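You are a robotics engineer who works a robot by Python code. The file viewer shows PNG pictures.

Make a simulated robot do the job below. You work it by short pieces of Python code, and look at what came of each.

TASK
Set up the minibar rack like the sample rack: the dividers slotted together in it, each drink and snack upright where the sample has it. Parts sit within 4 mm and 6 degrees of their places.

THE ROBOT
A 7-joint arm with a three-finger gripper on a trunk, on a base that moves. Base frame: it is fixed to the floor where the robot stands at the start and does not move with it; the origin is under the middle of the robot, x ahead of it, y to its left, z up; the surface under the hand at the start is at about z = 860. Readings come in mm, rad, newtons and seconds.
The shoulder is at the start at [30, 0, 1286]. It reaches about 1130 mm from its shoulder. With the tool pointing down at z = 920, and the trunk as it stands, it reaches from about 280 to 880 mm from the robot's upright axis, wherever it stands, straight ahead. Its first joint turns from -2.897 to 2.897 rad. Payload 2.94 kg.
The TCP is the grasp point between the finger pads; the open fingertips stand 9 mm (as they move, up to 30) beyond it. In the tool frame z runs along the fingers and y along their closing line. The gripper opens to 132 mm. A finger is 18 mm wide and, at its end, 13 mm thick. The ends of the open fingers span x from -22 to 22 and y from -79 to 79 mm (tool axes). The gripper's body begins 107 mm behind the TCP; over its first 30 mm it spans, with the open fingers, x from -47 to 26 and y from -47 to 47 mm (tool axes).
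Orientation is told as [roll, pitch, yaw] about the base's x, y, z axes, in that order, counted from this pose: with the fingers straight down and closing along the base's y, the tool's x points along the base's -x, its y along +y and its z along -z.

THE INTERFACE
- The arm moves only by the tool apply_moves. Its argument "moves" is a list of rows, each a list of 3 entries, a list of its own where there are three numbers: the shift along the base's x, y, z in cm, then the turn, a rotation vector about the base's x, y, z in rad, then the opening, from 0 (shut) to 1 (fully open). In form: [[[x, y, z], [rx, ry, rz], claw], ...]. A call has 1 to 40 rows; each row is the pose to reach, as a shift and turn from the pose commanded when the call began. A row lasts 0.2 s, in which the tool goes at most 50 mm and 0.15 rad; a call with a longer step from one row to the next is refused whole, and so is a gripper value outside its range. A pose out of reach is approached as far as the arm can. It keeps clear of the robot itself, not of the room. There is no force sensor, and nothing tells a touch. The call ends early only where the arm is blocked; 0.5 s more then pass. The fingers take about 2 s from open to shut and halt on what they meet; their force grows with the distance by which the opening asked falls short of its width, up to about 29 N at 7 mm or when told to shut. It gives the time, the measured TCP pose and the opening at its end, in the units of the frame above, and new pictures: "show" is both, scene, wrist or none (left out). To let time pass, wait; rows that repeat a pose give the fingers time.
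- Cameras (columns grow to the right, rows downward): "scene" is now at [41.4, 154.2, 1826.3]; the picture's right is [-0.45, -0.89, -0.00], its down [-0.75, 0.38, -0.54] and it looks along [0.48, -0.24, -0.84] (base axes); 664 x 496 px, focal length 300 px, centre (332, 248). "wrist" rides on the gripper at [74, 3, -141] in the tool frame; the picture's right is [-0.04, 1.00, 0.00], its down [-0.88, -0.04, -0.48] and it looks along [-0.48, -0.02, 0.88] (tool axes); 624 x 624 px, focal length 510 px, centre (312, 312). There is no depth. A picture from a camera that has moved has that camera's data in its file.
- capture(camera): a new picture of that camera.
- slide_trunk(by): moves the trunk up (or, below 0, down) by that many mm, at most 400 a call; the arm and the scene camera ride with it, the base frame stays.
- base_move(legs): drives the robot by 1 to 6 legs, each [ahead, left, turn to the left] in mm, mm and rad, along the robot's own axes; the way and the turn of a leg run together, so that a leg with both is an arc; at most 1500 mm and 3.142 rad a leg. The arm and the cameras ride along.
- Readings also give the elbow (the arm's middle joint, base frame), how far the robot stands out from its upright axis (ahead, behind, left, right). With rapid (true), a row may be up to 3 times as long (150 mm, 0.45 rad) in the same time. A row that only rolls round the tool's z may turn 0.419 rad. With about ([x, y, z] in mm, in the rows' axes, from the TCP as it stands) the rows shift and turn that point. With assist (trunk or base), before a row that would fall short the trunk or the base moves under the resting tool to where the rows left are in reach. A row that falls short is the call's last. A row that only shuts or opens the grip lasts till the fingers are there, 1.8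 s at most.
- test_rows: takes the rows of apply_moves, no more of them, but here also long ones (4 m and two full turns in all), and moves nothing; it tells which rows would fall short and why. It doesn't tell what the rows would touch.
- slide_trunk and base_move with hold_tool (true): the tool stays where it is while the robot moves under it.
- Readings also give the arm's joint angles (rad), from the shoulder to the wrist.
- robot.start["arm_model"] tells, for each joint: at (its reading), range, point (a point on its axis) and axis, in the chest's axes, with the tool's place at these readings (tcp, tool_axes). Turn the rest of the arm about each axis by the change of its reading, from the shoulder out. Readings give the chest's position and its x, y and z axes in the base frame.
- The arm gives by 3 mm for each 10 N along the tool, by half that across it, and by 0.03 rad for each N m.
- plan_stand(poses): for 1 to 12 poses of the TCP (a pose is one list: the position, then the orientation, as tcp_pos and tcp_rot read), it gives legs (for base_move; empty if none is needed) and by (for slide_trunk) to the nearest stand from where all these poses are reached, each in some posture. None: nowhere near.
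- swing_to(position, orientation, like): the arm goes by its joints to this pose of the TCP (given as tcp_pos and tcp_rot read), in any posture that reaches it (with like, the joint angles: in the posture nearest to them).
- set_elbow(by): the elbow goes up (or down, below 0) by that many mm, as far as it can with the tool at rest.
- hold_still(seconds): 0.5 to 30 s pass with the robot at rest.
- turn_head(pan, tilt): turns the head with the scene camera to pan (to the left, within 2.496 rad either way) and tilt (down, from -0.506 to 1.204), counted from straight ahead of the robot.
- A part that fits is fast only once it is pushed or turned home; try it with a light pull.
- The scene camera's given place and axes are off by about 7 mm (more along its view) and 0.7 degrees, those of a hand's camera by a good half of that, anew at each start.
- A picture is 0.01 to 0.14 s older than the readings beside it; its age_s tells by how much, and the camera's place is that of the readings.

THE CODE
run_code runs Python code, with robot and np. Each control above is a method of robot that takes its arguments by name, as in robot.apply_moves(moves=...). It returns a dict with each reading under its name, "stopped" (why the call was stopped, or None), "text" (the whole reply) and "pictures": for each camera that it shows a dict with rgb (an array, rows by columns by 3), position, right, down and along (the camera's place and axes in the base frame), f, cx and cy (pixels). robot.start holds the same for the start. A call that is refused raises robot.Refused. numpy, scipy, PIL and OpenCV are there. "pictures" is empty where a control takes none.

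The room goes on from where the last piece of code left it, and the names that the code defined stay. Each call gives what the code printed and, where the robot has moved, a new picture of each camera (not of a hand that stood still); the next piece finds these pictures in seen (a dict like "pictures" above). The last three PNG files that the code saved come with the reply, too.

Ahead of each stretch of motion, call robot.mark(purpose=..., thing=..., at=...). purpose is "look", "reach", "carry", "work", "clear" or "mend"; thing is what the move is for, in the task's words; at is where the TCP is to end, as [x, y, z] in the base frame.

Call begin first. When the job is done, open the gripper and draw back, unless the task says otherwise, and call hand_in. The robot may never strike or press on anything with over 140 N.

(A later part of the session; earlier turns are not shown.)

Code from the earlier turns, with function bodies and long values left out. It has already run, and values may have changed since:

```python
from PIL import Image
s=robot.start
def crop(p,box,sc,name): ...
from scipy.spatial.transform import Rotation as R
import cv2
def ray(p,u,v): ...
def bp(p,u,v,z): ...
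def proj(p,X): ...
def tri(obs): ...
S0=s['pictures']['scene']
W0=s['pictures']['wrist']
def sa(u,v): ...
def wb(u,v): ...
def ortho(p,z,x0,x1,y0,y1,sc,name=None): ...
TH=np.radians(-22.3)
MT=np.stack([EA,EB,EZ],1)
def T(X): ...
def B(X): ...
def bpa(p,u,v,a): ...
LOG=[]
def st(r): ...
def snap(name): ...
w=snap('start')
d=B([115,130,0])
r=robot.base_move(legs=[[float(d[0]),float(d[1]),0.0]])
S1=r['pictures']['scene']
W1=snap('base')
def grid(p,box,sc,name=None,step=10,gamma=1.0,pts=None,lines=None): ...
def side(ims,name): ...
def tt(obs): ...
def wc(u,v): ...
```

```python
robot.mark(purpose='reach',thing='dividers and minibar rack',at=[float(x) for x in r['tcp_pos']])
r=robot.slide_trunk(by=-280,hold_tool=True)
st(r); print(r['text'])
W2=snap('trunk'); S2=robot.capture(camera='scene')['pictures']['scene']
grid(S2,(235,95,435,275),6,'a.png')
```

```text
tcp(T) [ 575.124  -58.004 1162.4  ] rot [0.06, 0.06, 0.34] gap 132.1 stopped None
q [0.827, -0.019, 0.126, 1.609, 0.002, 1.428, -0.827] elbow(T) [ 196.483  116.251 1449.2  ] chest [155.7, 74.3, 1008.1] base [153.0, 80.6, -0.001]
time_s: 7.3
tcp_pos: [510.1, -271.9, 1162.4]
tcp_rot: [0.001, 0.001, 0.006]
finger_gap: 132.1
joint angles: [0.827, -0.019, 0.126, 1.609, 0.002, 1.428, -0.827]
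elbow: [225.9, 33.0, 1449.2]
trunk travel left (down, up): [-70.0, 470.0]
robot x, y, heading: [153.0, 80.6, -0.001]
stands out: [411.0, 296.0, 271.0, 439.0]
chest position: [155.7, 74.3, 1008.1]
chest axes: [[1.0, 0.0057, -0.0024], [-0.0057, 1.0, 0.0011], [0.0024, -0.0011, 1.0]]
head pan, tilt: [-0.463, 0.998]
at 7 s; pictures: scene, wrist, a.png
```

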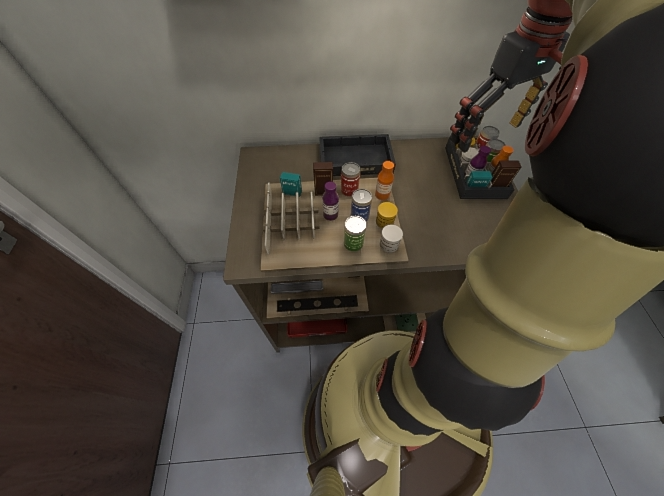

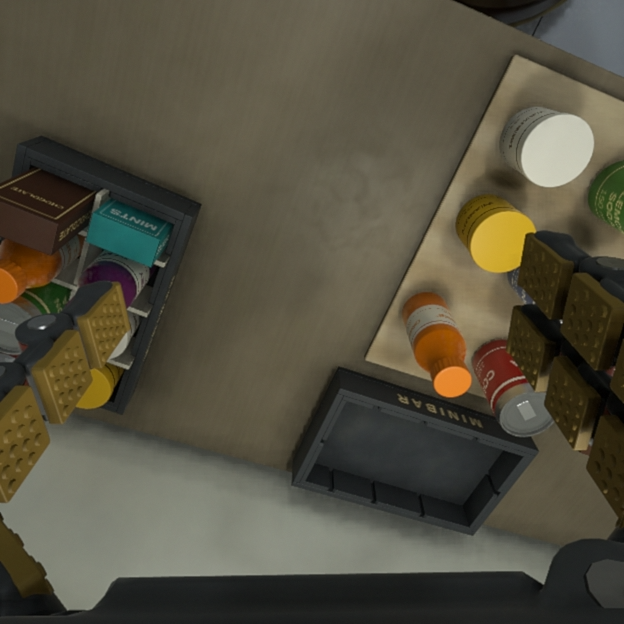

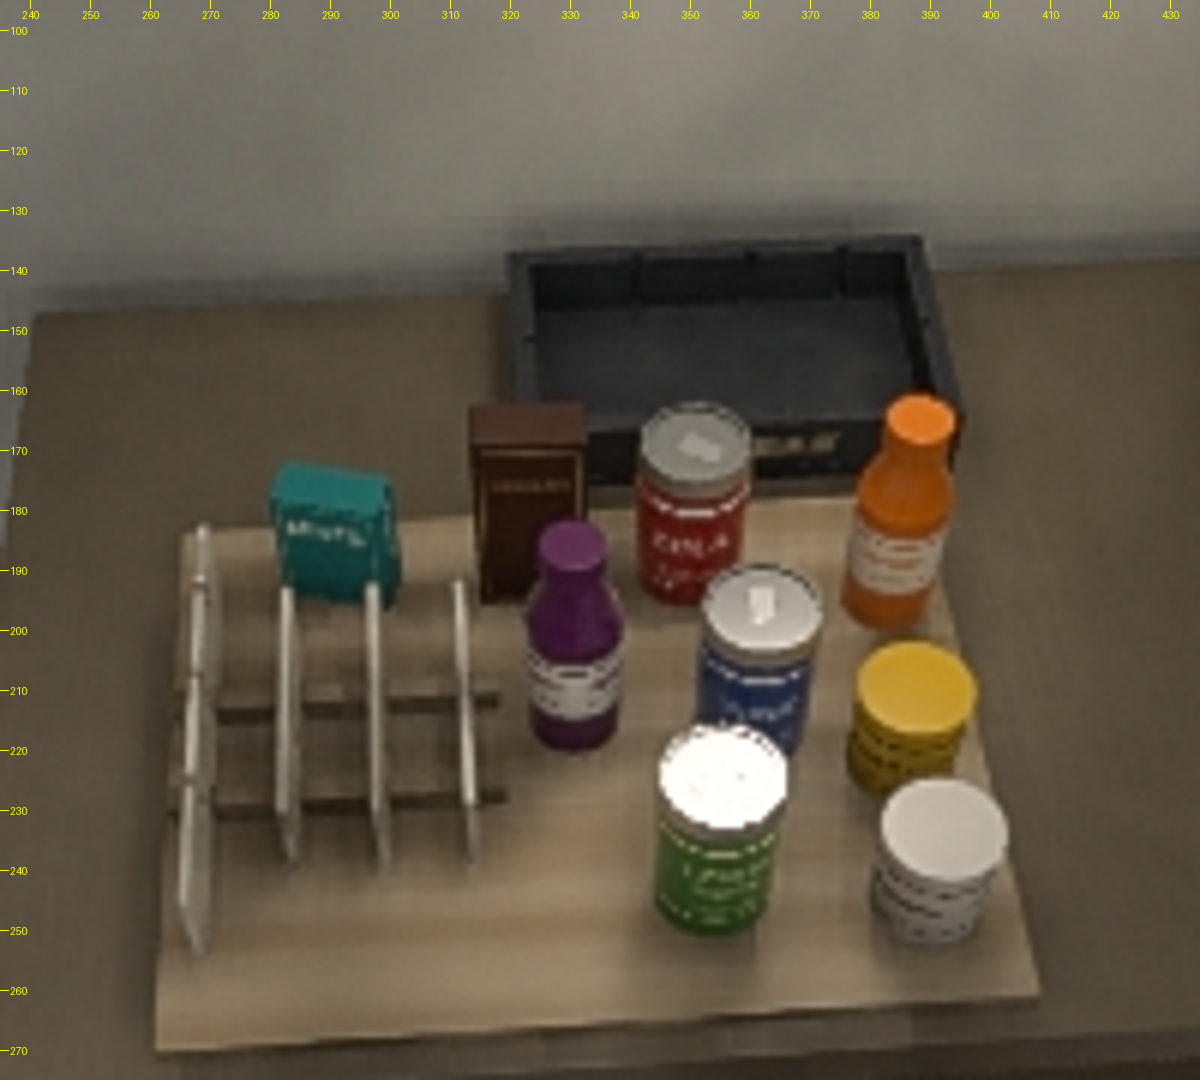

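```python
from scipy.spatial.transform import Slerp
GMAX=132.0
# commanded pose, tracked by increments (table axes; yaw counted from the table's depth axis)
CMD=dict(p=T(r['tcp_pos']),R=R.from_euler('xyz',[0.002,0.002,0.006]),g=GMAX)
R0=np.diag([-1.,1.,-1.])
def ori(yaw,tilt_a=0,tilt_b=0):
    # yaw in degrees from the table axis; small tilts about table a and b axes (degrees)
    return R.from_rotvec(B([np.radians(tilt_a),np.radians(tilt_b),0]))*R.from_euler('z',TH+np.radians(yaw))
def plan(wps,v=40.,w=0.13,rad=25.,ease=True):
    # wps: list of (pos_T, Rotation or yaw or None, gap or None)
    P=[CMD['p'].copy()];Rs=[CMD['R']];G=[CMD['g']]
    for p,o,g in wps:
        P.append(np.array(p,float)); Rs.append(Rs[-1] if o is None else (o if isinstance(o,R) else ori(o))); G.append(G[-1] if g is None else g)
    cost=[max(np.linalg.norm(P[i+1]-P[i])/v,(Rs[i+1]*Rs[i].inv()).magnitude()/w,abs(G[i+1]-G[i])/16.,1e-3) for i in range(len(wps))]
    tk=np.concatenate([[0],np.cumsum(cost)]);Tt=tk[-1]
    N=600;ts=np.linspace(0,Tt,N)
    Pd=np.stack([np.interp(ts,tk,np.array(P)[:,k]) for k in range(3)],1)
    # round the corners
    for i in range(1,len(P)-1):
        l0=np.linalg.norm(P[i]-P[i-1]);l1=np.linalg.norm(P[i+1]-P[i])
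        if l0<1e-6 or l1<1e-6: continue
        d=min(rad,l0/2,l1/2);t0=tk[i]-cost[i-1]*d/l0;t1=tk[i]+cost[i]*d/l1
        A=P[i]+(P[i-1]-P[i])*d/l0;C=P[i]+(P[i+1]-P[i])*d/l1
        m=(ts>=t0)&(ts<=t1);u=((ts[m]-t0)/(t1-t0))[:,None]
        Pd[m]=(1-u)**2*A+2*u*(1-u)*P[i]+u**2*C
    sl=Slerp(tk,R.concatenate(Rs))
    ramp=min(1.0,Tt/2) if ease else 0
    n=max(1,int(np.ceil(Tt+ramp*1.0)))
    rows=[]
    Ttot=Tt+ramp
    def sfun(t):
        if ramp==0: return t
        if t<ramp: return t*t/(2*ramp)
        if t>Ttot-ramp: return Tt-(Ttot-t)**2/(2*ramp)
        return t-ramp/2
    out=[]
    for k in range(1,n+1):
        t=min(Tt,max(0,sfun(Ttot*k/n)))
        p=np.array([np.interp(t,ts,Pd[:,j]) for j in range(3)])
        out.append((p,sl([t])[0],float(np.interp(t,tk,G))))
    out[-1]=(P[-1],Rs[-1],G[-1])
    return out
def torows(out):
    return [[[float(x) for x in B(p-CMD['p'])/10],[float(x) for x in (o*CMD['R'].inv()).as_rotvec()],float(np.clip(g/GMAX,0,1))] for p,o,g in out]
LAST=r
def run(out,name=None,quiet=False):
    global LAST
    r=robot.apply_moves(moves=torows(out))
    LAST=r
    if r['stopped']: print('STOPPED',r['text'])
    CMD.update(p=out[-1][0].copy(),R=out[-1][1],g=out[-1][2])
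    e=(R.from_euler('xyz',r['tcp_rot'])*CMD['R'].inv()).as_rotvec()
    if not quiet: print(name or '','rows',len(out),'cmd',np.round(CMD['p'],1),'err',np.round(T(r['tcp_pos'])-CMD['p'],1),'roterr(deg,T)',np.round(np.degrees(T(e)),2),'gap',r['finger_gap'],'elbow',np.round(T(r['elbow'])),'chestz',r['chest position'][2],'t',r['time_s'])
    if name:
        p=snap(name); p.update(tcp=T(r['tcp_pos']),rot=r['tcp_rot'],gap=r['finger_gap'],cmd=dict(CMD),q=r['joint angles']); PIC[name]=p
    return r
PIC={'W0':W0,'W1':W1,'W2':W2}
def go(wps,name=None,**k): return run(plan(wps,**k),name)
def mark(purpose,thing,at): robot.mark(purpose=purpose,thing=thing,at=[float(round(x,1)) for x in B(at)])
print('long div ends',np.round(T(bp(S2,268.8,182.8,913))),np.round(T(bp(S2,265.7,245.5,913))))
mark('reach','long divider',[635,425,915])
go([([635,150,1115],0,None)],'v1')
go([([635,310,1060],0,None)],'v2')
side([Image.fromarray(PIC['v1']['rgb']),Image.fromarray(PIC['v2']['rgb'])],'a.png')
```

```text
long div ends [734. 429. 913.] [515. 427. 913.]
v1 rows 7 cmd [ 635.  150. 1115.] err [-1.4  3.2 -1.9] roterr(deg,T) [-0.52 -0.11  0.07] gap 132.1 elbow [ 219.  143. 1444.] chestz 1008.2 t 9.2
v2 rows 6 cmd [ 635.  310. 1060.] err [ 2.3  0.2 -0.5] roterr(deg,T) [-0.17 -0.17 -0.16] gap 132.1 elbow [ 251.  181. 1434.] chestz 1007.1 t 11.5
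at 11 s; pictures: scene, wrist, a.png
```

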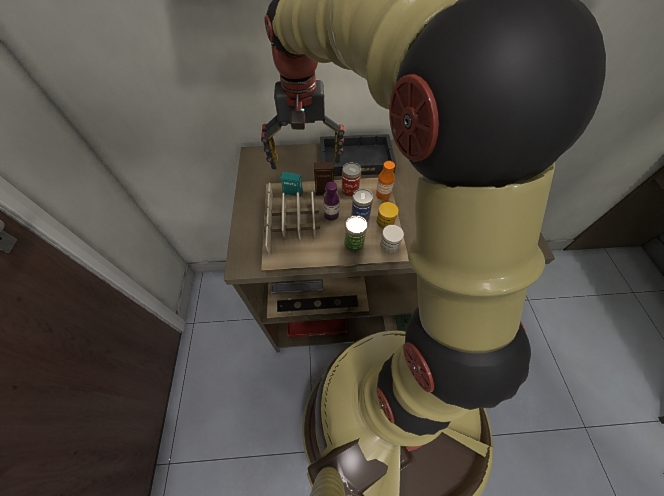

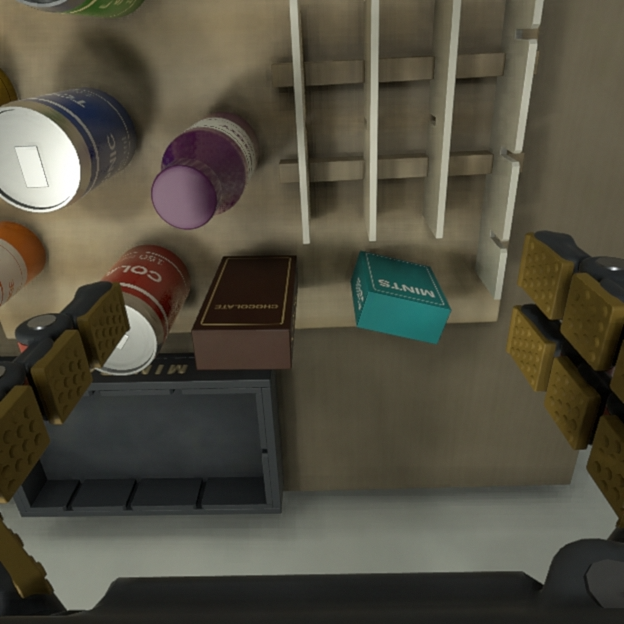

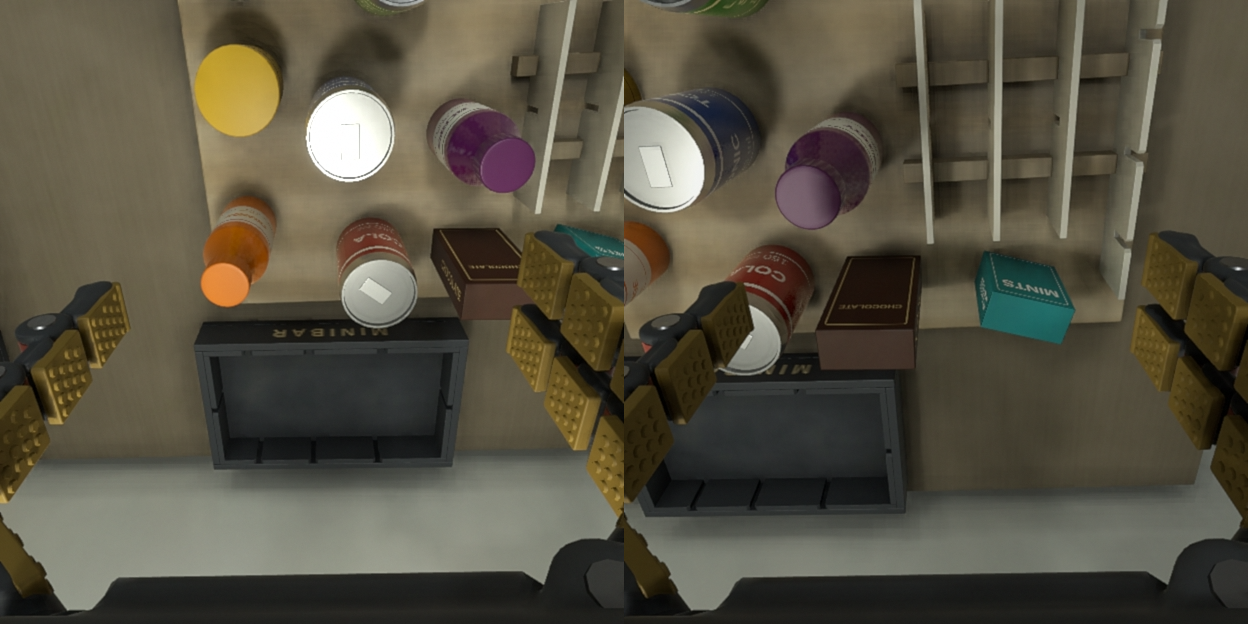

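```python
S3=seen['scene']
grid(PIC['v1'],(185,305,480,480),5,'a.png',gamma=0.6)
grid(PIC['v2'],(265,0,560,310),4.5,'b.png',gamma=0.9)
grid(S3,(235,0,395,200),6,'c.png')
```

```text
at 11 s; pictures: a.png, b.png, c.png
```

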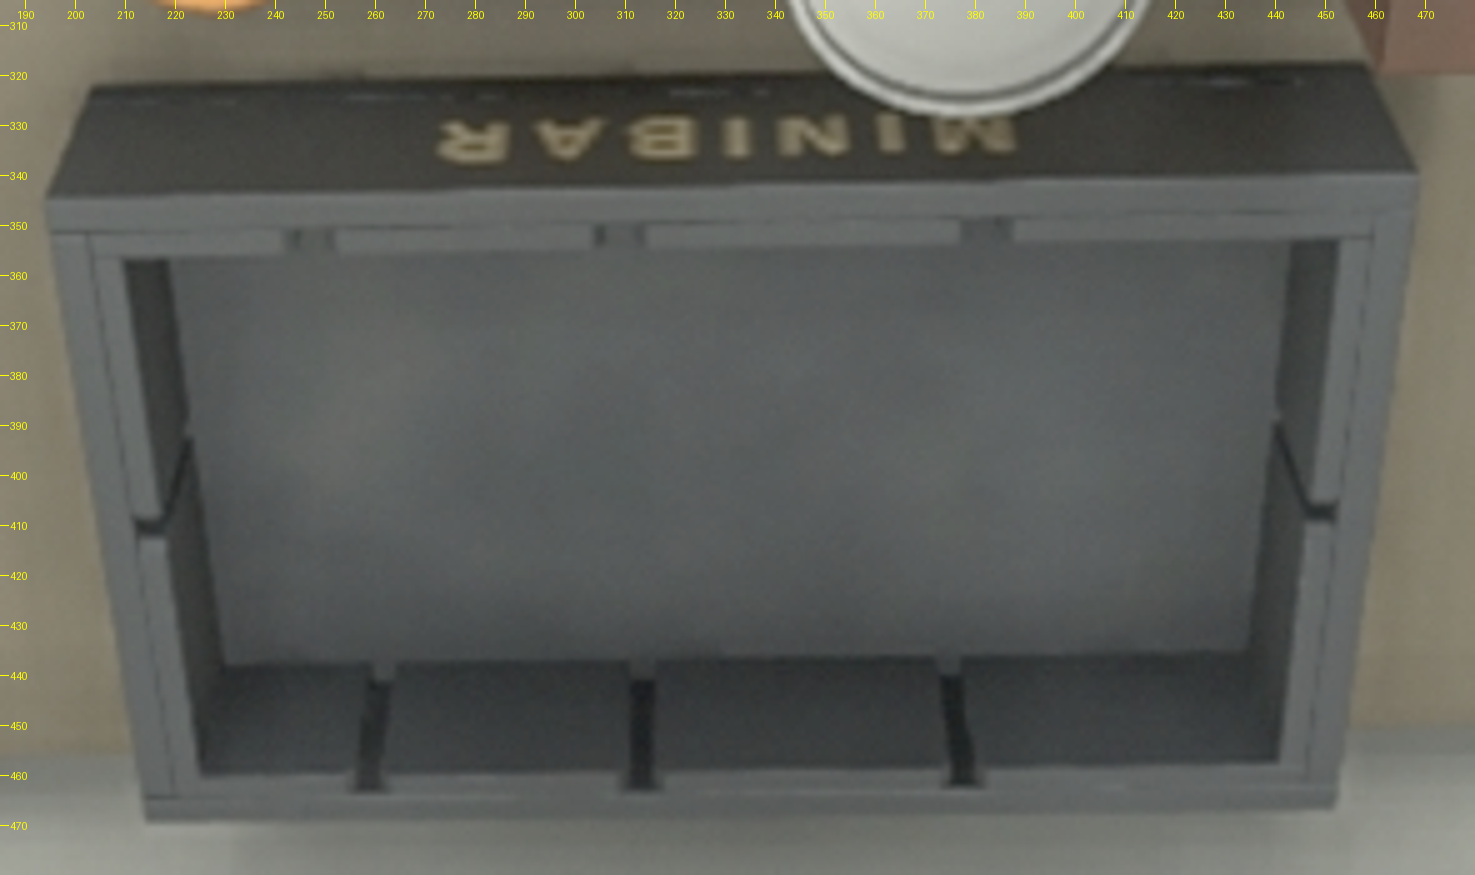

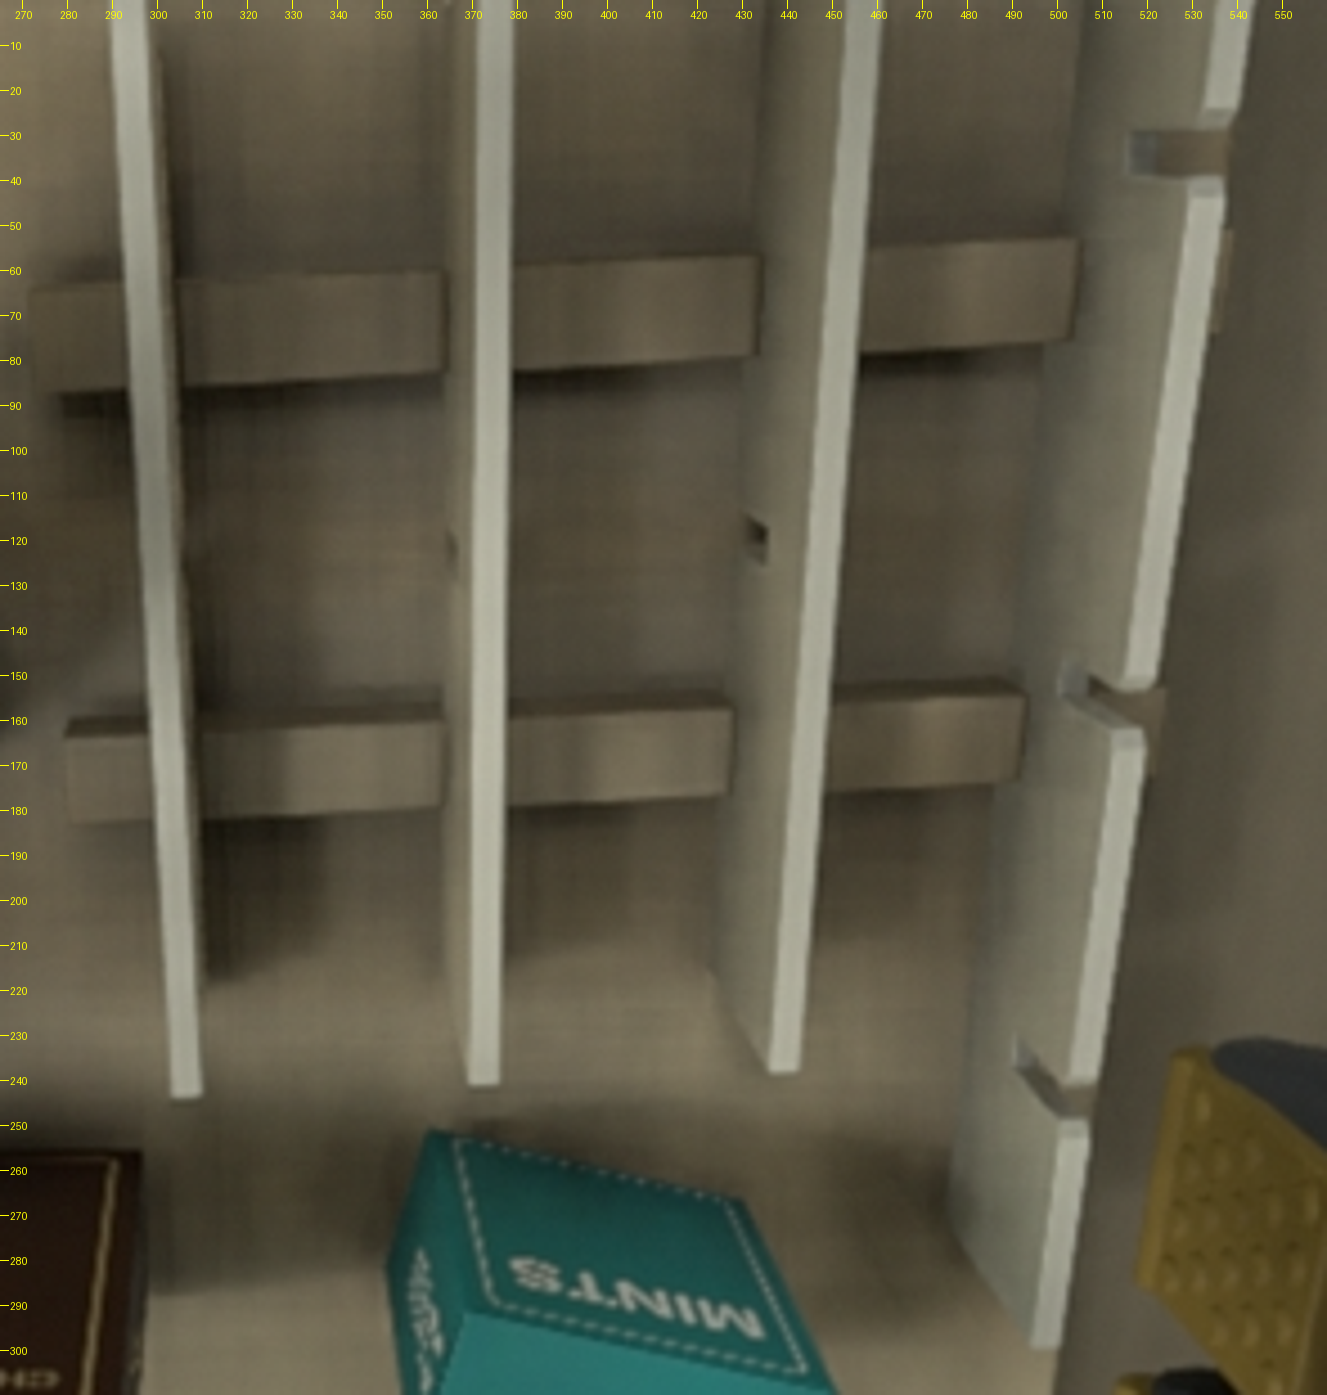

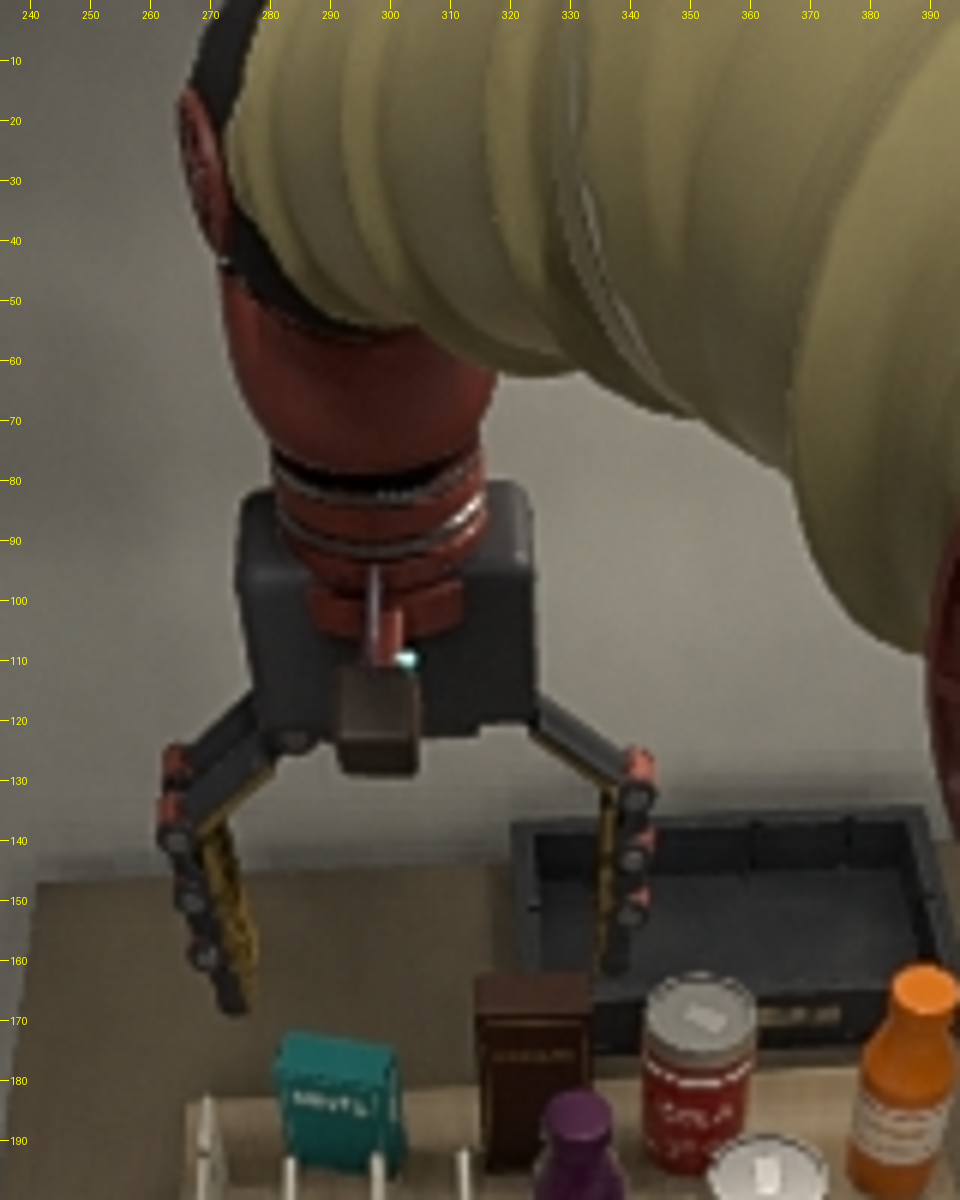

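```python
def camR(p): return np.stack([p['right'],p['down'],p['along']],1)
PIC['W0'].update(tcp=T(s['tcp_pos']),rot=s['tcp_rot'],gap=132.1)
PIC['W1'].update(tcp=T([510.7,-271.5,1161.2]),rot=[0.003,0.003,0.008],gap=132.1)
PIC['W2'].update(tcp=T([510.1,-271.9,1162.4]),rot=[0.001,0.001,0.006],gap=132.1)
for k,p in PIC.items():
    Rt=R.from_euler('xyz',p['rot']).as_matrix()@R0
    print(k,Rt.T@(p['position']-B(p['tcp'])),np.degrees(R.from_matrix(Rt.T@camR(p)).as_rotvec()))
grid(PIC['v2'],(5,345,300,525),5,'a.png',gamma=0.6)
grid(PIC['v1'],(420,0,624,330),4.5,'b.png',gamma=0.8)
grid(PIC['v2'],(185,240,460,380),5,'c.png',gamma=0.7)
```

```text
W0 [  72.277    3.912 -140.452] [-22.013 -23.015  90.417]
W1 [  72.797    3.599 -139.872] [-21.858 -22.922  90.498]
W2 [  73.323    3.079 -139.624] [-21.919 -22.797  90.48 ]
v1 [  74.385    3.529 -142.087] [-21.781 -22.928  90.551]
v2 [  75.36     3.852 -140.339] [-21.979 -22.821  90.24 ]
at 11 s; pictures: a.png, b.png, c.png
```

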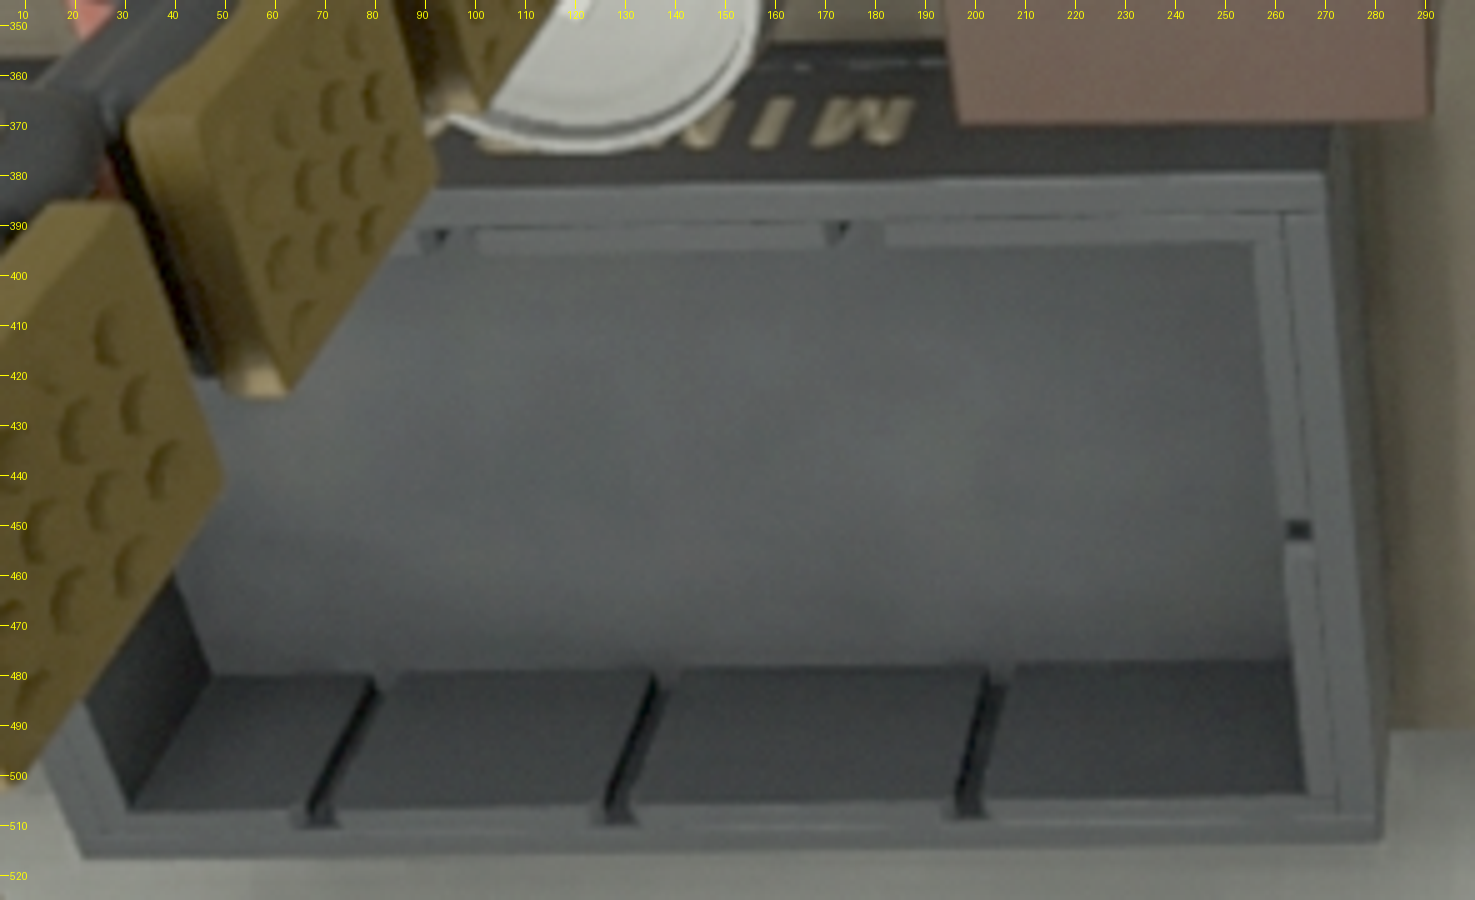

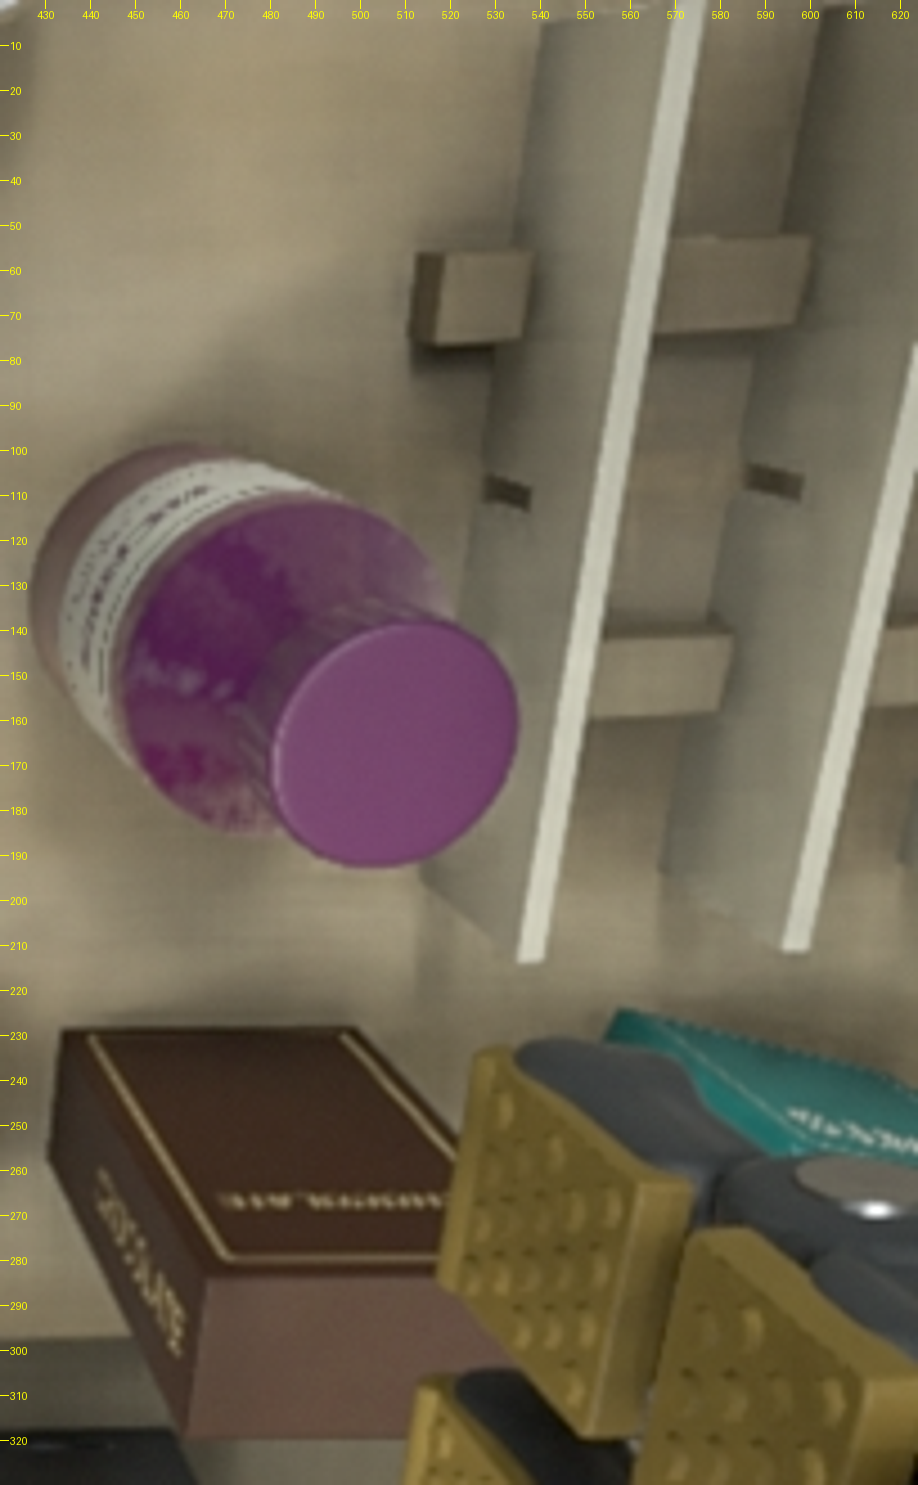

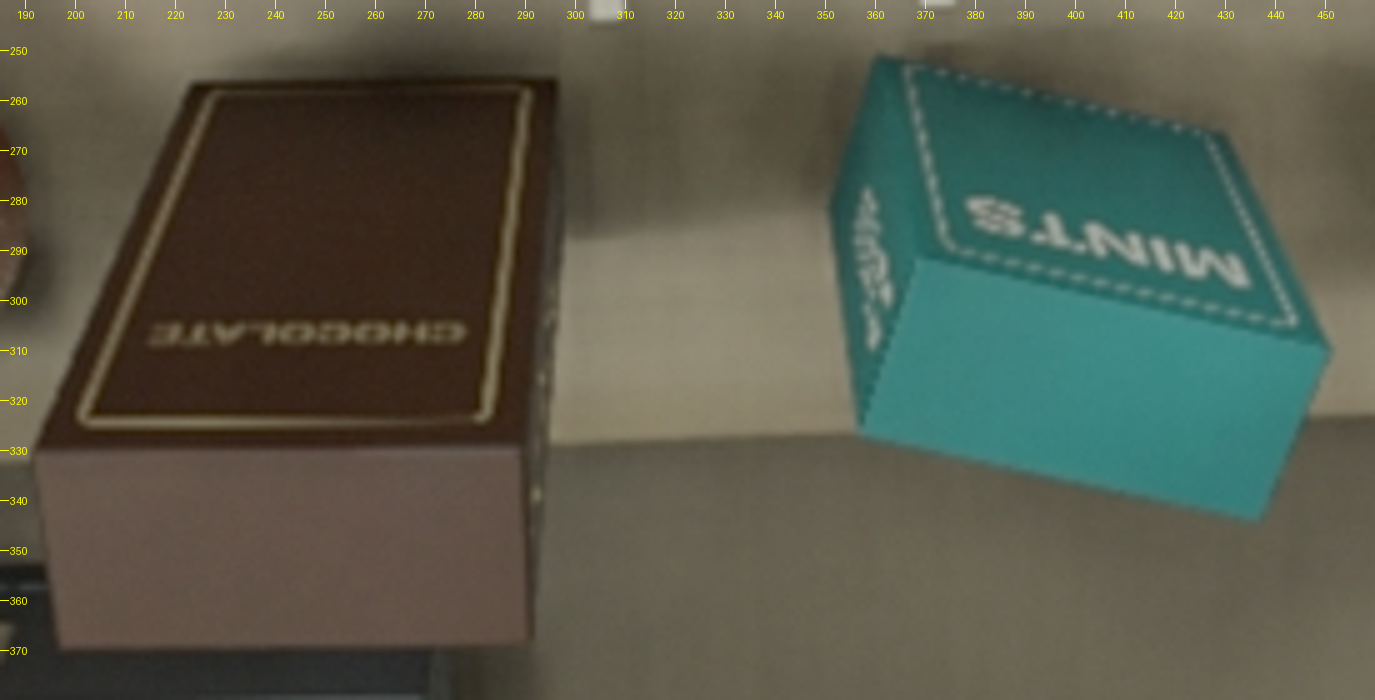

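```python
from scipy.optimize import least_squares
from scipy.ndimage import map_coordinates, gaussian_filter
F=510.5
# everything below in table axes
def readings(p):
    Rt=MT.T@R.from_euler('xyz',p['rot']).as_matrix()@R0
    U,_,Vt=np.linalg.svd(MT.T@camR(p))
    return p['tcp'],Rt,T(p['position']),U@Vt
def nominal():
    ts=[];rs=[]
    for p in PIC.values():
        t,Rt,c,Rc=readings(p); ts.append(Rt.T@(c-t)); rs.append(Rt.T@Rc)
    return np.mean(ts,0),R.from_matrix(rs).mean().as_matrix()
HE0t,HE0R=nominal(); HE0t=np.array([74,3.2,-140.8]); print(HE0t,HE0R)
def rv(v): return cv2.Rodrigues(np.radians(np.array(v,float)))[0]
def lg(M): return np.degrees(cv2.Rodrigues(M)[0].ravel())
PAR={};PRI={}
def setp(k,v,sig=None,mu=None):
    PAR[k]=np.atleast_1d(np.array(v,float))
    if sig is not None: PRI[k]=(PAR[k].copy() if mu is None else np.atleast_1d(np.array(mu,float)),np.ones(len(PAR[k]))*np.array(sig,float))
setp('he',np.zeros(6),[2.5,2.5,2.5,.3,.3,.3]); setp('lens',[0,0],[0.002,0.004])
RD={}
def addpic(n):
    RD[n]=readings(PIC[n]); 
    if 'pose_'+n not in PAR: setp('pose_'+n,np.zeros(6))
def tool(n,P=PAR):
    t,Rt,_,_=RD[n]; d=P['pose_'+n]; return t+d[:3],rv(d[3:])@Rt
def cam(n,P=PAR):
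    t,Rt=tool(n,P); h=P['he']; return t+Rt@(HE0t+h[:3]),Rt@rv(h[3:])@HE0R
def pj(c,X,P=PAR):
    Y=(np.atleast_2d(X)-c[0])@c[1]; x=Y[:,:2]/Y[:,2:3]
    x=x*(1+P['lens'][0]+P['lens'][1]*(x**2).sum(1,keepdims=True))
    return 312+F*x
def rayT(n,u,v,P=PAR):
    c=cam(n,P); x=(np.array([u,v])-312)/F; y=x.copy()
    for _ in range(4): y=x/(1+P['lens'][0]+P['lens'][1]*(y@y))
    d=c[1]@np.array([y[0],y[1],1]); return c[0],d/np.linalg.norm(d)
def bz(n,u,v,z):
    o,d=rayT(n,u,v); return o+d*(z-o[2])/d[2]
def triT(obs):
    A=np.zeros((3,3));b=np.zeros(3)
    for n,u,v in obs:
        o,d=rayT(n,u,v);M=np.eye(3)-np.outer(d,d);A+=M;b+=M@o
    X=np.linalg.solve(A,b)
    return X,[round(float(np.linalg.norm(pj(cam(n),X)[0]-[u,v])),2) for n,u,v in obs]
def rz(d): c,s_=np.cos(np.radians(d)),np.sin(np.radians(d)); return np.array([[c,-s_,0],[s_,c,0],[0,0,1]])
# rack: centre a,b,yaw ; dims HA,HB,wall,lining,height,floor ; grooves
setp('rack',[852,161,-1]); setp('zt',[860]); setp('rd',[70.5,114,7,5,37,4]); setp('gr',[0,-69,-16,44,2.5,4.3])
setp('samp',[775,-208,-94])
def rk(x,P=PAR,key='rack'):
    q=P[key]; return np.array(x,float)@rz(q[2]).T+[q[0],q[1],P['zt'][0]]
def rpt(name,P=PAR):
    key='rack'
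    if name.startswith('s:'): key='samp'; name=name[2:]
    HA,HB,t1,t2,H,fl=P['rd']; k,c=name.split('_')
    if k in('ot','ob','it','if'):
        sa_=-1 if c[0]=='F' else 1; sb=1 if c[1]=='L' else -1; w=0 if k[0]=='o' else t1+t2
        return rk([sa_*(HA-w),sb*(HB-w),{'t':H,'b':0,'f':fl}[k[1]]],P,key)
    if k in('gt','gf'):
        z=H if k=='gt' else fl
        if c[0] in 'FB': return rk([(-1 if c[0]=='F' else 1)*(HA-t1-t2),P['gr'][int(c[1])],z],P,key)
        return rk([P['gr'][0],(1 if c=='L' else -1)*(HB-t1-t2),z],P,key)
OBS=[]  # (pic, point name or function, u, v, sigma)
def addobs(n,org,sc,d,sig=0.5):
    for k,(x,y) in d.items(): OBS.append((n,k,org[0]+x/sc,org[1]+y/sc,sig))
for n in PIC: addpic(n)
addobs('v1',(185,305),5,dict(ot_FR=(46,198),ot_FL=(1419,172),ot_BL=(1336,809),ot_BR=(145,824),ob_FR=(92,87),ob_FL=(1364,62),it_FR=(122,259),it_FL=(1340,239),it_BL=(1279,763),it_BR=(200,776),if_BR=(222,665),if_BL=(1248,650),gt_B1=(368,773),gt_B2=(640,769),gt_B3=(962,765),gf_B1=(383,661),gf_B2=(641,658),gf_B3=(948,655),gt_F1=(309,254),gt_F2=(621,249),gt_F3=(986,244),gt_R=(164,526),gt_L=(1307,511)))
addobs('v2',(5,345),5,dict(ot_FL=(1324,172),ot_BL=(1382,841),ot_BR=(82,860),it_FL=(1252,240),it_BL=(1307,794),it_BR=(126,811),if_BR=(211,675),gt_B1=(314,808),gt_B2=(613,804),gt_B3=(965,798),gf_B1=(385,673),gf_B2=(665,668),gf_B3=(1000,663),gt_F3=(855,248),gt_L=(1285,530)))
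addobs('W1',(280,350),5,dict(ot_FR=(302,191),ot_FL=(1298,508),ot_BL=(967,929),ot_BR=(58,677),ob_FR=(294,84),it_FL=(1218,535),it_BL=(949,886),it_BR=(128,656),if_BL=(915,778),gf_B1=(256,592),gf_B2=(462,654),gf_B3=(694,716)))
addobs('W0',(340,440),4,dict(ot_FR=(292,237),ob_FR=(272,136)))
addobs('W0',(80,280),4,{'s:ot_FR':(868,365),'s:ob_FR':(873,283),'s:ot_BR':(303,157),'s:ob_BR':(345,83),'s:ot_FL':(555,958),'s:ot_BL':(77,812)},0.7)
addobs('W1',(0,125),4,{'s:ot_FR':(764,372),'s:ob_FR':(803,314),'s:ot_BR':(68,72),'s:ob_BR':(164,38),'s:ot_FL':(488,1156)},0.7)
FREE={'Porange':[('W0',*wc(739,318)),('W1',452.7,381.8)],'Ptray':[('W0',*wc(369,120)),('W1',365.2,360.2)],
 'Pch1':[('v1',420+62/4.5,1028/4.5),('v2',185+191/5,240+83/5)],'Pch2':[('v1',420+358/4.5,1026/4.5),('v2',185+558/5,240+78/5)],
 'Pch3':[('v1',420+208/4.5,1276/4.5),('v2',185+35/5,240+450/5)],'Pch4':[('v1',420+189/4.5,1440/4.5),('v2',185+60/5,240+650/5)],
 'Pmi1':[('v1',420+619/4.5,1008/4.5),('v2',185+877/5,240+53/5)],
 'Pd1':[('v1',420+530/4.5,962/4.5),('v2',265+187/4.5,1098/4.5)],'Pd2':[('v1',420+795/4.5,951/4.5),('v2',265+484/4.5,1085/4.5)],
 'Pst1':[('v1',420+811/4.5,236/4.5),('v2',265+444/4.5,271/4.5)],'Pst2':[('v1',420+733/4.5,633/4.5),('v2',265+444/4.5,719/4.5)]}
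for k,o in FREE.items():
    setp(k,triT(o)[0])
    for n,u,v in o: OBS.append((n,k,u,v,0.5))
def point(k,P,n=None):
    if callable(k): return k(P,n)
    return P[k] if k[0]=='P' else rpt(k,P)
EOBS={}  # (pic, edge name) -> (function, measured pixels, sigma)
SP,SR=0.8,0.1
def resid(P,pics=None):
    out=[]; pics=list(RD) if pics is None else pics
    C={n:cam(n,P) for n in pics}
    for n,k,u,v,sg in OBS:
        if n in C: out.append((pj(C[n],point(k,P,n),P)[0]-[u,v])/sg)
    for (n,e),(fn,uv,sg) in EOBS.items():
        if n in C:
            q=pj(C[n],np.array(fn(P,n)),P); d=q[1]-q[0]; d/=np.linalg.norm(d); w=uv-q[0]
            out.append((w[:,1]*d[0]-w[:,0]*d[1])/sg)
    for n in pics:
        t,Rt=tool(n,P); t0,Rt0,c0,Rc0=RD[n]
        out+= [P['pose_'+n][:3]/SP,P['pose_'+n][3:]/SR,(t+Rt@HE0t-c0)/SP,lg(Rt@HE0R@Rc0.T)/SR]
    for k,(mu,sg) in PRI.items(): out.append((P[k]-mu)/sg)
    return np.concatenate(out)
def solve(keys=None,pics=None,show=(),loss='soft_l1'):
    keys=list(PAR) if keys is None else keys
    idx=np.cumsum([0]+[len(PAR[k]) for k in keys])
    def un(x):
        P=dict(PAR)
        for i,k in enumerate(keys): P[k]=x[idx[i]:idx[i+1]]
        return P
    x0=np.concatenate([PAR[k] for k in keys])
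    def jac(x):
        f0=resid(un(x),pics); J=np.empty((len(f0),len(x)))
        for i in range(len(x)):
            y=x.copy(); y[i]+=1e-4; J[:,i]=(resid(un(y),pics)-f0)/1e-4
        return J
    o=least_squares(lambda x:resid(un(x),pics),x0,jac=jac,loss=loss,f_scale=1.5,max_nfev=12,x_scale='jac',ftol=1e-4)
    PAR.update({k:v.copy() for k,v in un(o.x).items()})
    sd=np.sqrt(np.diag(np.linalg.pinv(o.jac.T@o.jac)))
    print('rms',round(float(np.sqrt(np.mean(o.fun**2))),2),'n',len(o.fun))
    for i,k in enumerate(keys):
        if show=='all' or k in show: print(k,np.round(PAR[k],3 if k=='lens' else 2),'+-',np.round(sd[idx[i]:idx[i+1]],3 if k=='lens' else 2))
solve(show='all')
for n,k,u,v,sg in OBS:
    e=pj(cam(n),point(k,PAR))[0]-[u,v]
    if np.linalg.norm(e)>0.9: print(n,k,e)
```

```text
[  74.     3.2 -140.8] [[-0.044 -0.879 -0.475]
 [ 0.999 -0.039 -0.021]
 [ 0.    -0.476  0.88 ]]
code11:117: RuntimeWarning: invalid value encountered in sqrt
  sd=np.sqrt(np.diag(np.linalg.pinv(o.jac.T@o.jac)))
rms 0.58 n 238
he [-0.2   0.38 -0.29  0.11  0.05 -0.14] +- [2.26 2.18 2.51 0.09 0.12 0.15]
lens [0.001 0.001] +- [0.002 0.003]
rack [851.67 159.55  -0.67] +- [1.99 1.92 0.16]
zt [859.66] +- [2.96]
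rd [ 70.02 112.91   6.81   4.81  37.77   7.47] +- [0.24 0.35 0.07 0.07 0.45 0.5 ]
gr [ -1.12 -69.54 -17.97  42.53   2.5    4.3 ] +- [0.36 0.32 0.23 0.24 0.    nan]
samp [ 769.12 -209.07  -94.23] +- [2.   1.95 0.19]
pose_W0 [ 0.26  1.35 -0.17  0.01 -0.04  0.05] +- [0.6  0.62 0.5  0.06 0.07 0.07]
pose_W1 [ 0.52 -0.19 -0.32 -0.2   0.03 -0.07] +- [0.5  0.5  0.5  0.08 0.06 0.06]
pose_W2 [ 0.29  0.1  -0.61  0.02  0.04 -0.01] +- [0.6  0.58 0.67 0.07 0.07 0.07]
pose_v1 [-0.1   0.3   0.21 -0.05  0.05 -0.03] +- [0.45 0.46 0.49 0.06 0.06 0.06]
pose_v2 [-0.07  0.33  0.17 -0.03 -0.02  0.16] +- [0.56 0.55 0.49 0.07 0.06 0.07]
Porange [687.03  98.11 982.43] +- [2.51 2.39 3.49]
Ptray [759.72  67.91 865.48] +- [2.77 2.28 4.15]
Pch1 [697.88 244.68 866.23] +- [2.31 2.11 3.13]
Pch2 [699.26 296.36 866.28] +- [2.35 2.17 3.17]
Pch3 [697.6  244.38 968.4 ] +- [2.23 2.08 2.8 ]
Pch4 [722.13 243.75 970.19] +- [2.22 2.06 2.81]
Pmi1 [697.39 341.13 866.39] +- [2.41 2.25 3.23]
Pd1 [673.78 305.22 911.07] +- [2.34 2.18 3.  ]
Pd2 [673.34 344.77 911.58] +- [2.38 2.25 3.05]
Pst1 [577.24 341.63 877.97] +- [2.49 2.37 3.21]
Pst2 [632.59 341.99 878.06] +- [2.43 2.31 3.18]
W0 s:ot_FR [0.681 0.656]
W0 s:ot_BL [-0.935  0.474]
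W1 s:ot_FR [ 0.928 -1.194]
at 11 s; pictures: none, as the robot has not moved
```

```python
def v2p(x,y,z=911.5): return np.round(bz('v2',265+x/4.5,y/4.5,z),1)
print('long end',v2p(1044,1349),'top',v2p(1238,0),'slots',v2p(1073,1135),v2p(1085,1070),v2p(1130,745),v2p(1142,678),v2p(1207,195),v2p(1222,110))
print('d3',v2p(784,1073),v2p(864,0),'d2',v2p(484,1085),v2p(495,0),'d1',v2p(187,1098),v2p(130,0))
def onplane(n,u,v,p0,nrm):
    o,d=rayT(n,u,v); return o+d*((np.array(p0)-o)@nrm)/(d@nrm)
for nm,b0,pts in (('d1',303.2,[(488,476),(484,500),(531,486),(529,512),(421,880),(517,962),(541,25)]),('d2',342.7,[(748,464),(744,488),(803,474),(800,500),(660,872),(782,950)])):
    print(nm,[np.round(onplane('v1',420+x/4.5,y/4.5,[674,b0,0],np.array([0.01,1,0])),1).tolist() for x,y in pts])
def tp(n,X):
    t,Rt=tool(n); return pj(cam(n),np.array(X,float)@Rt.T+t)
L=[]
for y,xs in ((-66,[(-9,9)]),(66,[(4,22),(-22,-4)])):
    for x0,x1 in xs: L.append(tp('v1',[[x0,y,-12],[x0,y,9],[x1,y,9],[x1,y,-12]]))
side([grid(PIC['v1'],(0,265,150,445),5,lines=L),grid(PIC['v1'],(490,220,624,400),5,lines=L)],'a.png')
```

```text
long end [715.9 424.2 911.5] top [553.3 423.6 911.5] slots [683.6 423.9 911.5] [674.4 424.2 911.5] [632.  423.8 911.5] [624.  424.1 911.5] [571.8 423.4 911.5] [563.6 423.6 911.5]
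d3 [673.2 384.5 911.5] [551.6 383.6 911.5] d2 [673.3 344.8 911.5] [550.  344.1 911.5] d1 [673.6 305.2 911.5] [548.3 305.  911.5]
d1 [[609.2, 303.8, 868.3], [612.7, 303.8, 868.2], [608.6, 303.9, 885.8], [612.1, 303.8, 886.7], [673.3, 303.2, 867.2], [673.7, 303.2, 911.1], [548.5, 304.5, 861.0]]
d2 [[608.9, 343.4, 869.1], [612.4, 343.3, 869.4], [608.4, 343.4, 886.6], [611.9, 343.3, 887.4], [673.1, 342.7, 868.2], [673.1, 342.7, 911.7]]
at 11 s; pictures: a.png
```

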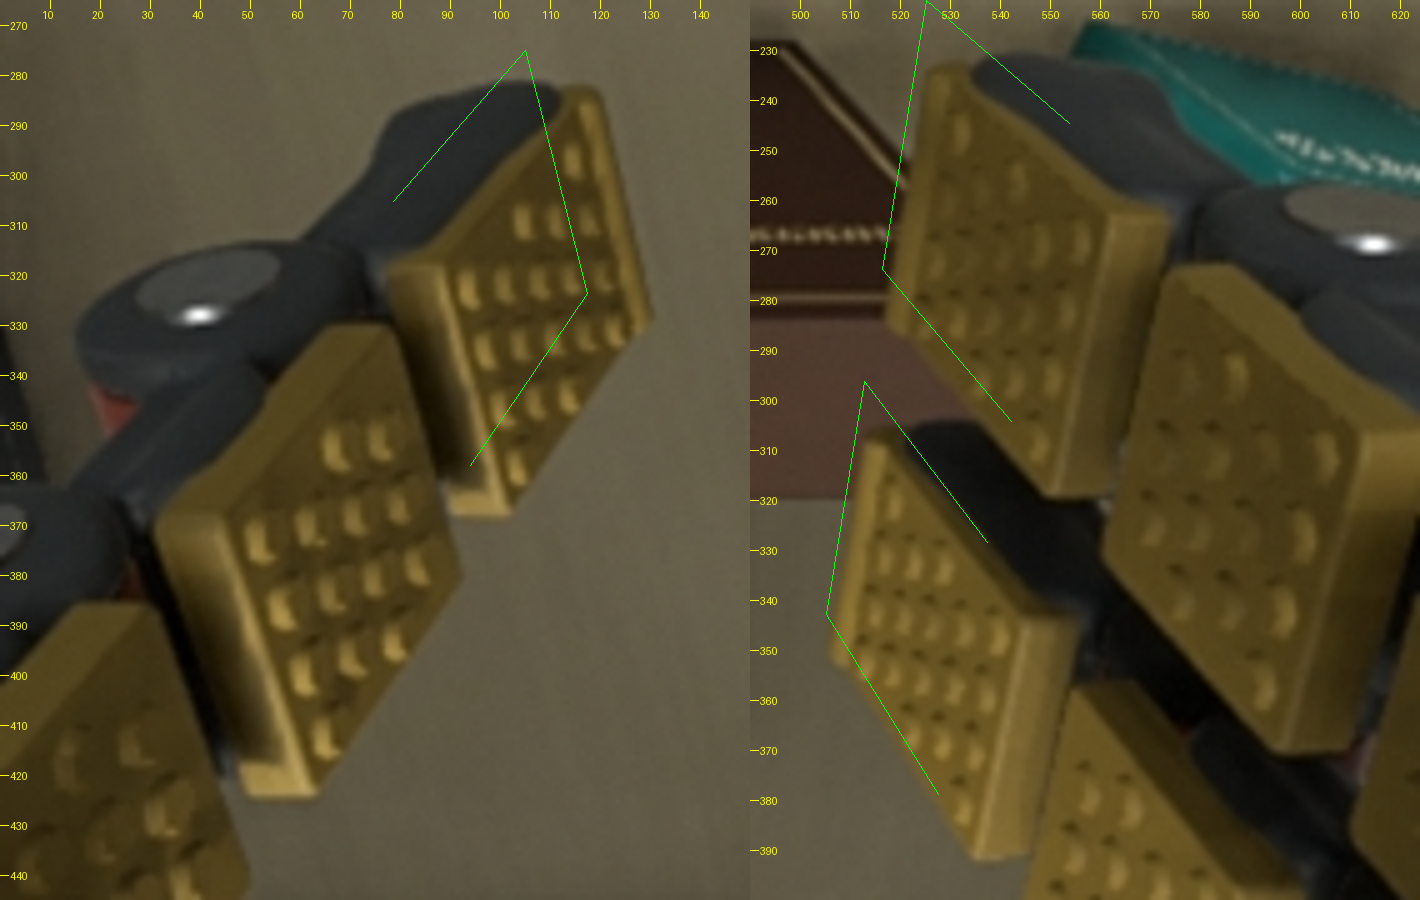

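```python
setp('tipz',[9.0],[0.7])
def fing(x,y):
    def f(P,n):
        t,Rt=tool(n,P); return t+Rt@np.array([x,y,P['tipz'][0]])
    return f
for (x,y),(u,v) in {(9,-66):(119,282),(-9,-66):(131,329.5),(22,66):(525,232.5),(4,66):(517,285),(-4,66):(513,306),(-22,66):(506,352.5)}.items():
    OBS.append(('v1',fing(x,y),u,v,1.2))
PRI['gr']=(PAR['gr'].copy(),np.array([5,5,5,5,1,1.]))
solve(show=('he','rack','zt','rd','gr','tipz','lens'))
for o in OBS[-6:]: print(pj(cam('v1'),point(o[1],PAR,'v1'))[0]-o[2:4])
zt=PAR['Pd1'][2]
e=bz('v2',265+1044/4.5,1349/4.5,zt);m=bz('v2',265+1238/4.5,0,zt);print(e,m)
GA=e[0]-118; GB=(e[1]+m[1])/2-0.2
mark('reach','long divider',[GA,GB,zt+5])
go([([GA+8,GB-15,1015],0,40),([GA,GB,980],0,24)],'h1')
```

```text
rms 0.56 n 257
he [ 4.31 -1.4  -1.8   0.35  0.19 -0.43] +- [0.47 0.36 1.73 0.08 0.12 0.11]
lens [0.    0.002] +- [0.002 0.003]
rack [848.3  157.66  -0.33] +- [0.96 0.7  0.12]
zt [858.1] +- [2.11]
rd [ 70.37 113.6    6.86   4.86  38.23   7.75] +- [0.2  0.28 0.07 0.07 0.44 0.49]
gr [ -1.14 -70.   -18.07  42.79   2.5    4.3 ] +- [0.35 0.29 0.23 0.23 1.   1.  ]
tipz [10.89] +- [1.7]
[-0.637  1.059]
[-1.492  0.409]
[0.884 0.161]
[ 0.083 -0.407]
[0.453 0.029]
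[-0.156 -1.513]
[710.584 423.39  910.038] [546.985 422.133 910.038]
h1 rows 8 cmd [592.6 422.6 980. ] err [-1.   1.   0.6] roterr(deg,T) [-0.12 -0.23 -0.27] gap 23.7 elbow [ 268.  222. 1421.] chestz 1006.7 t 13.5
at 13 s; pictures: scene, wrist
```

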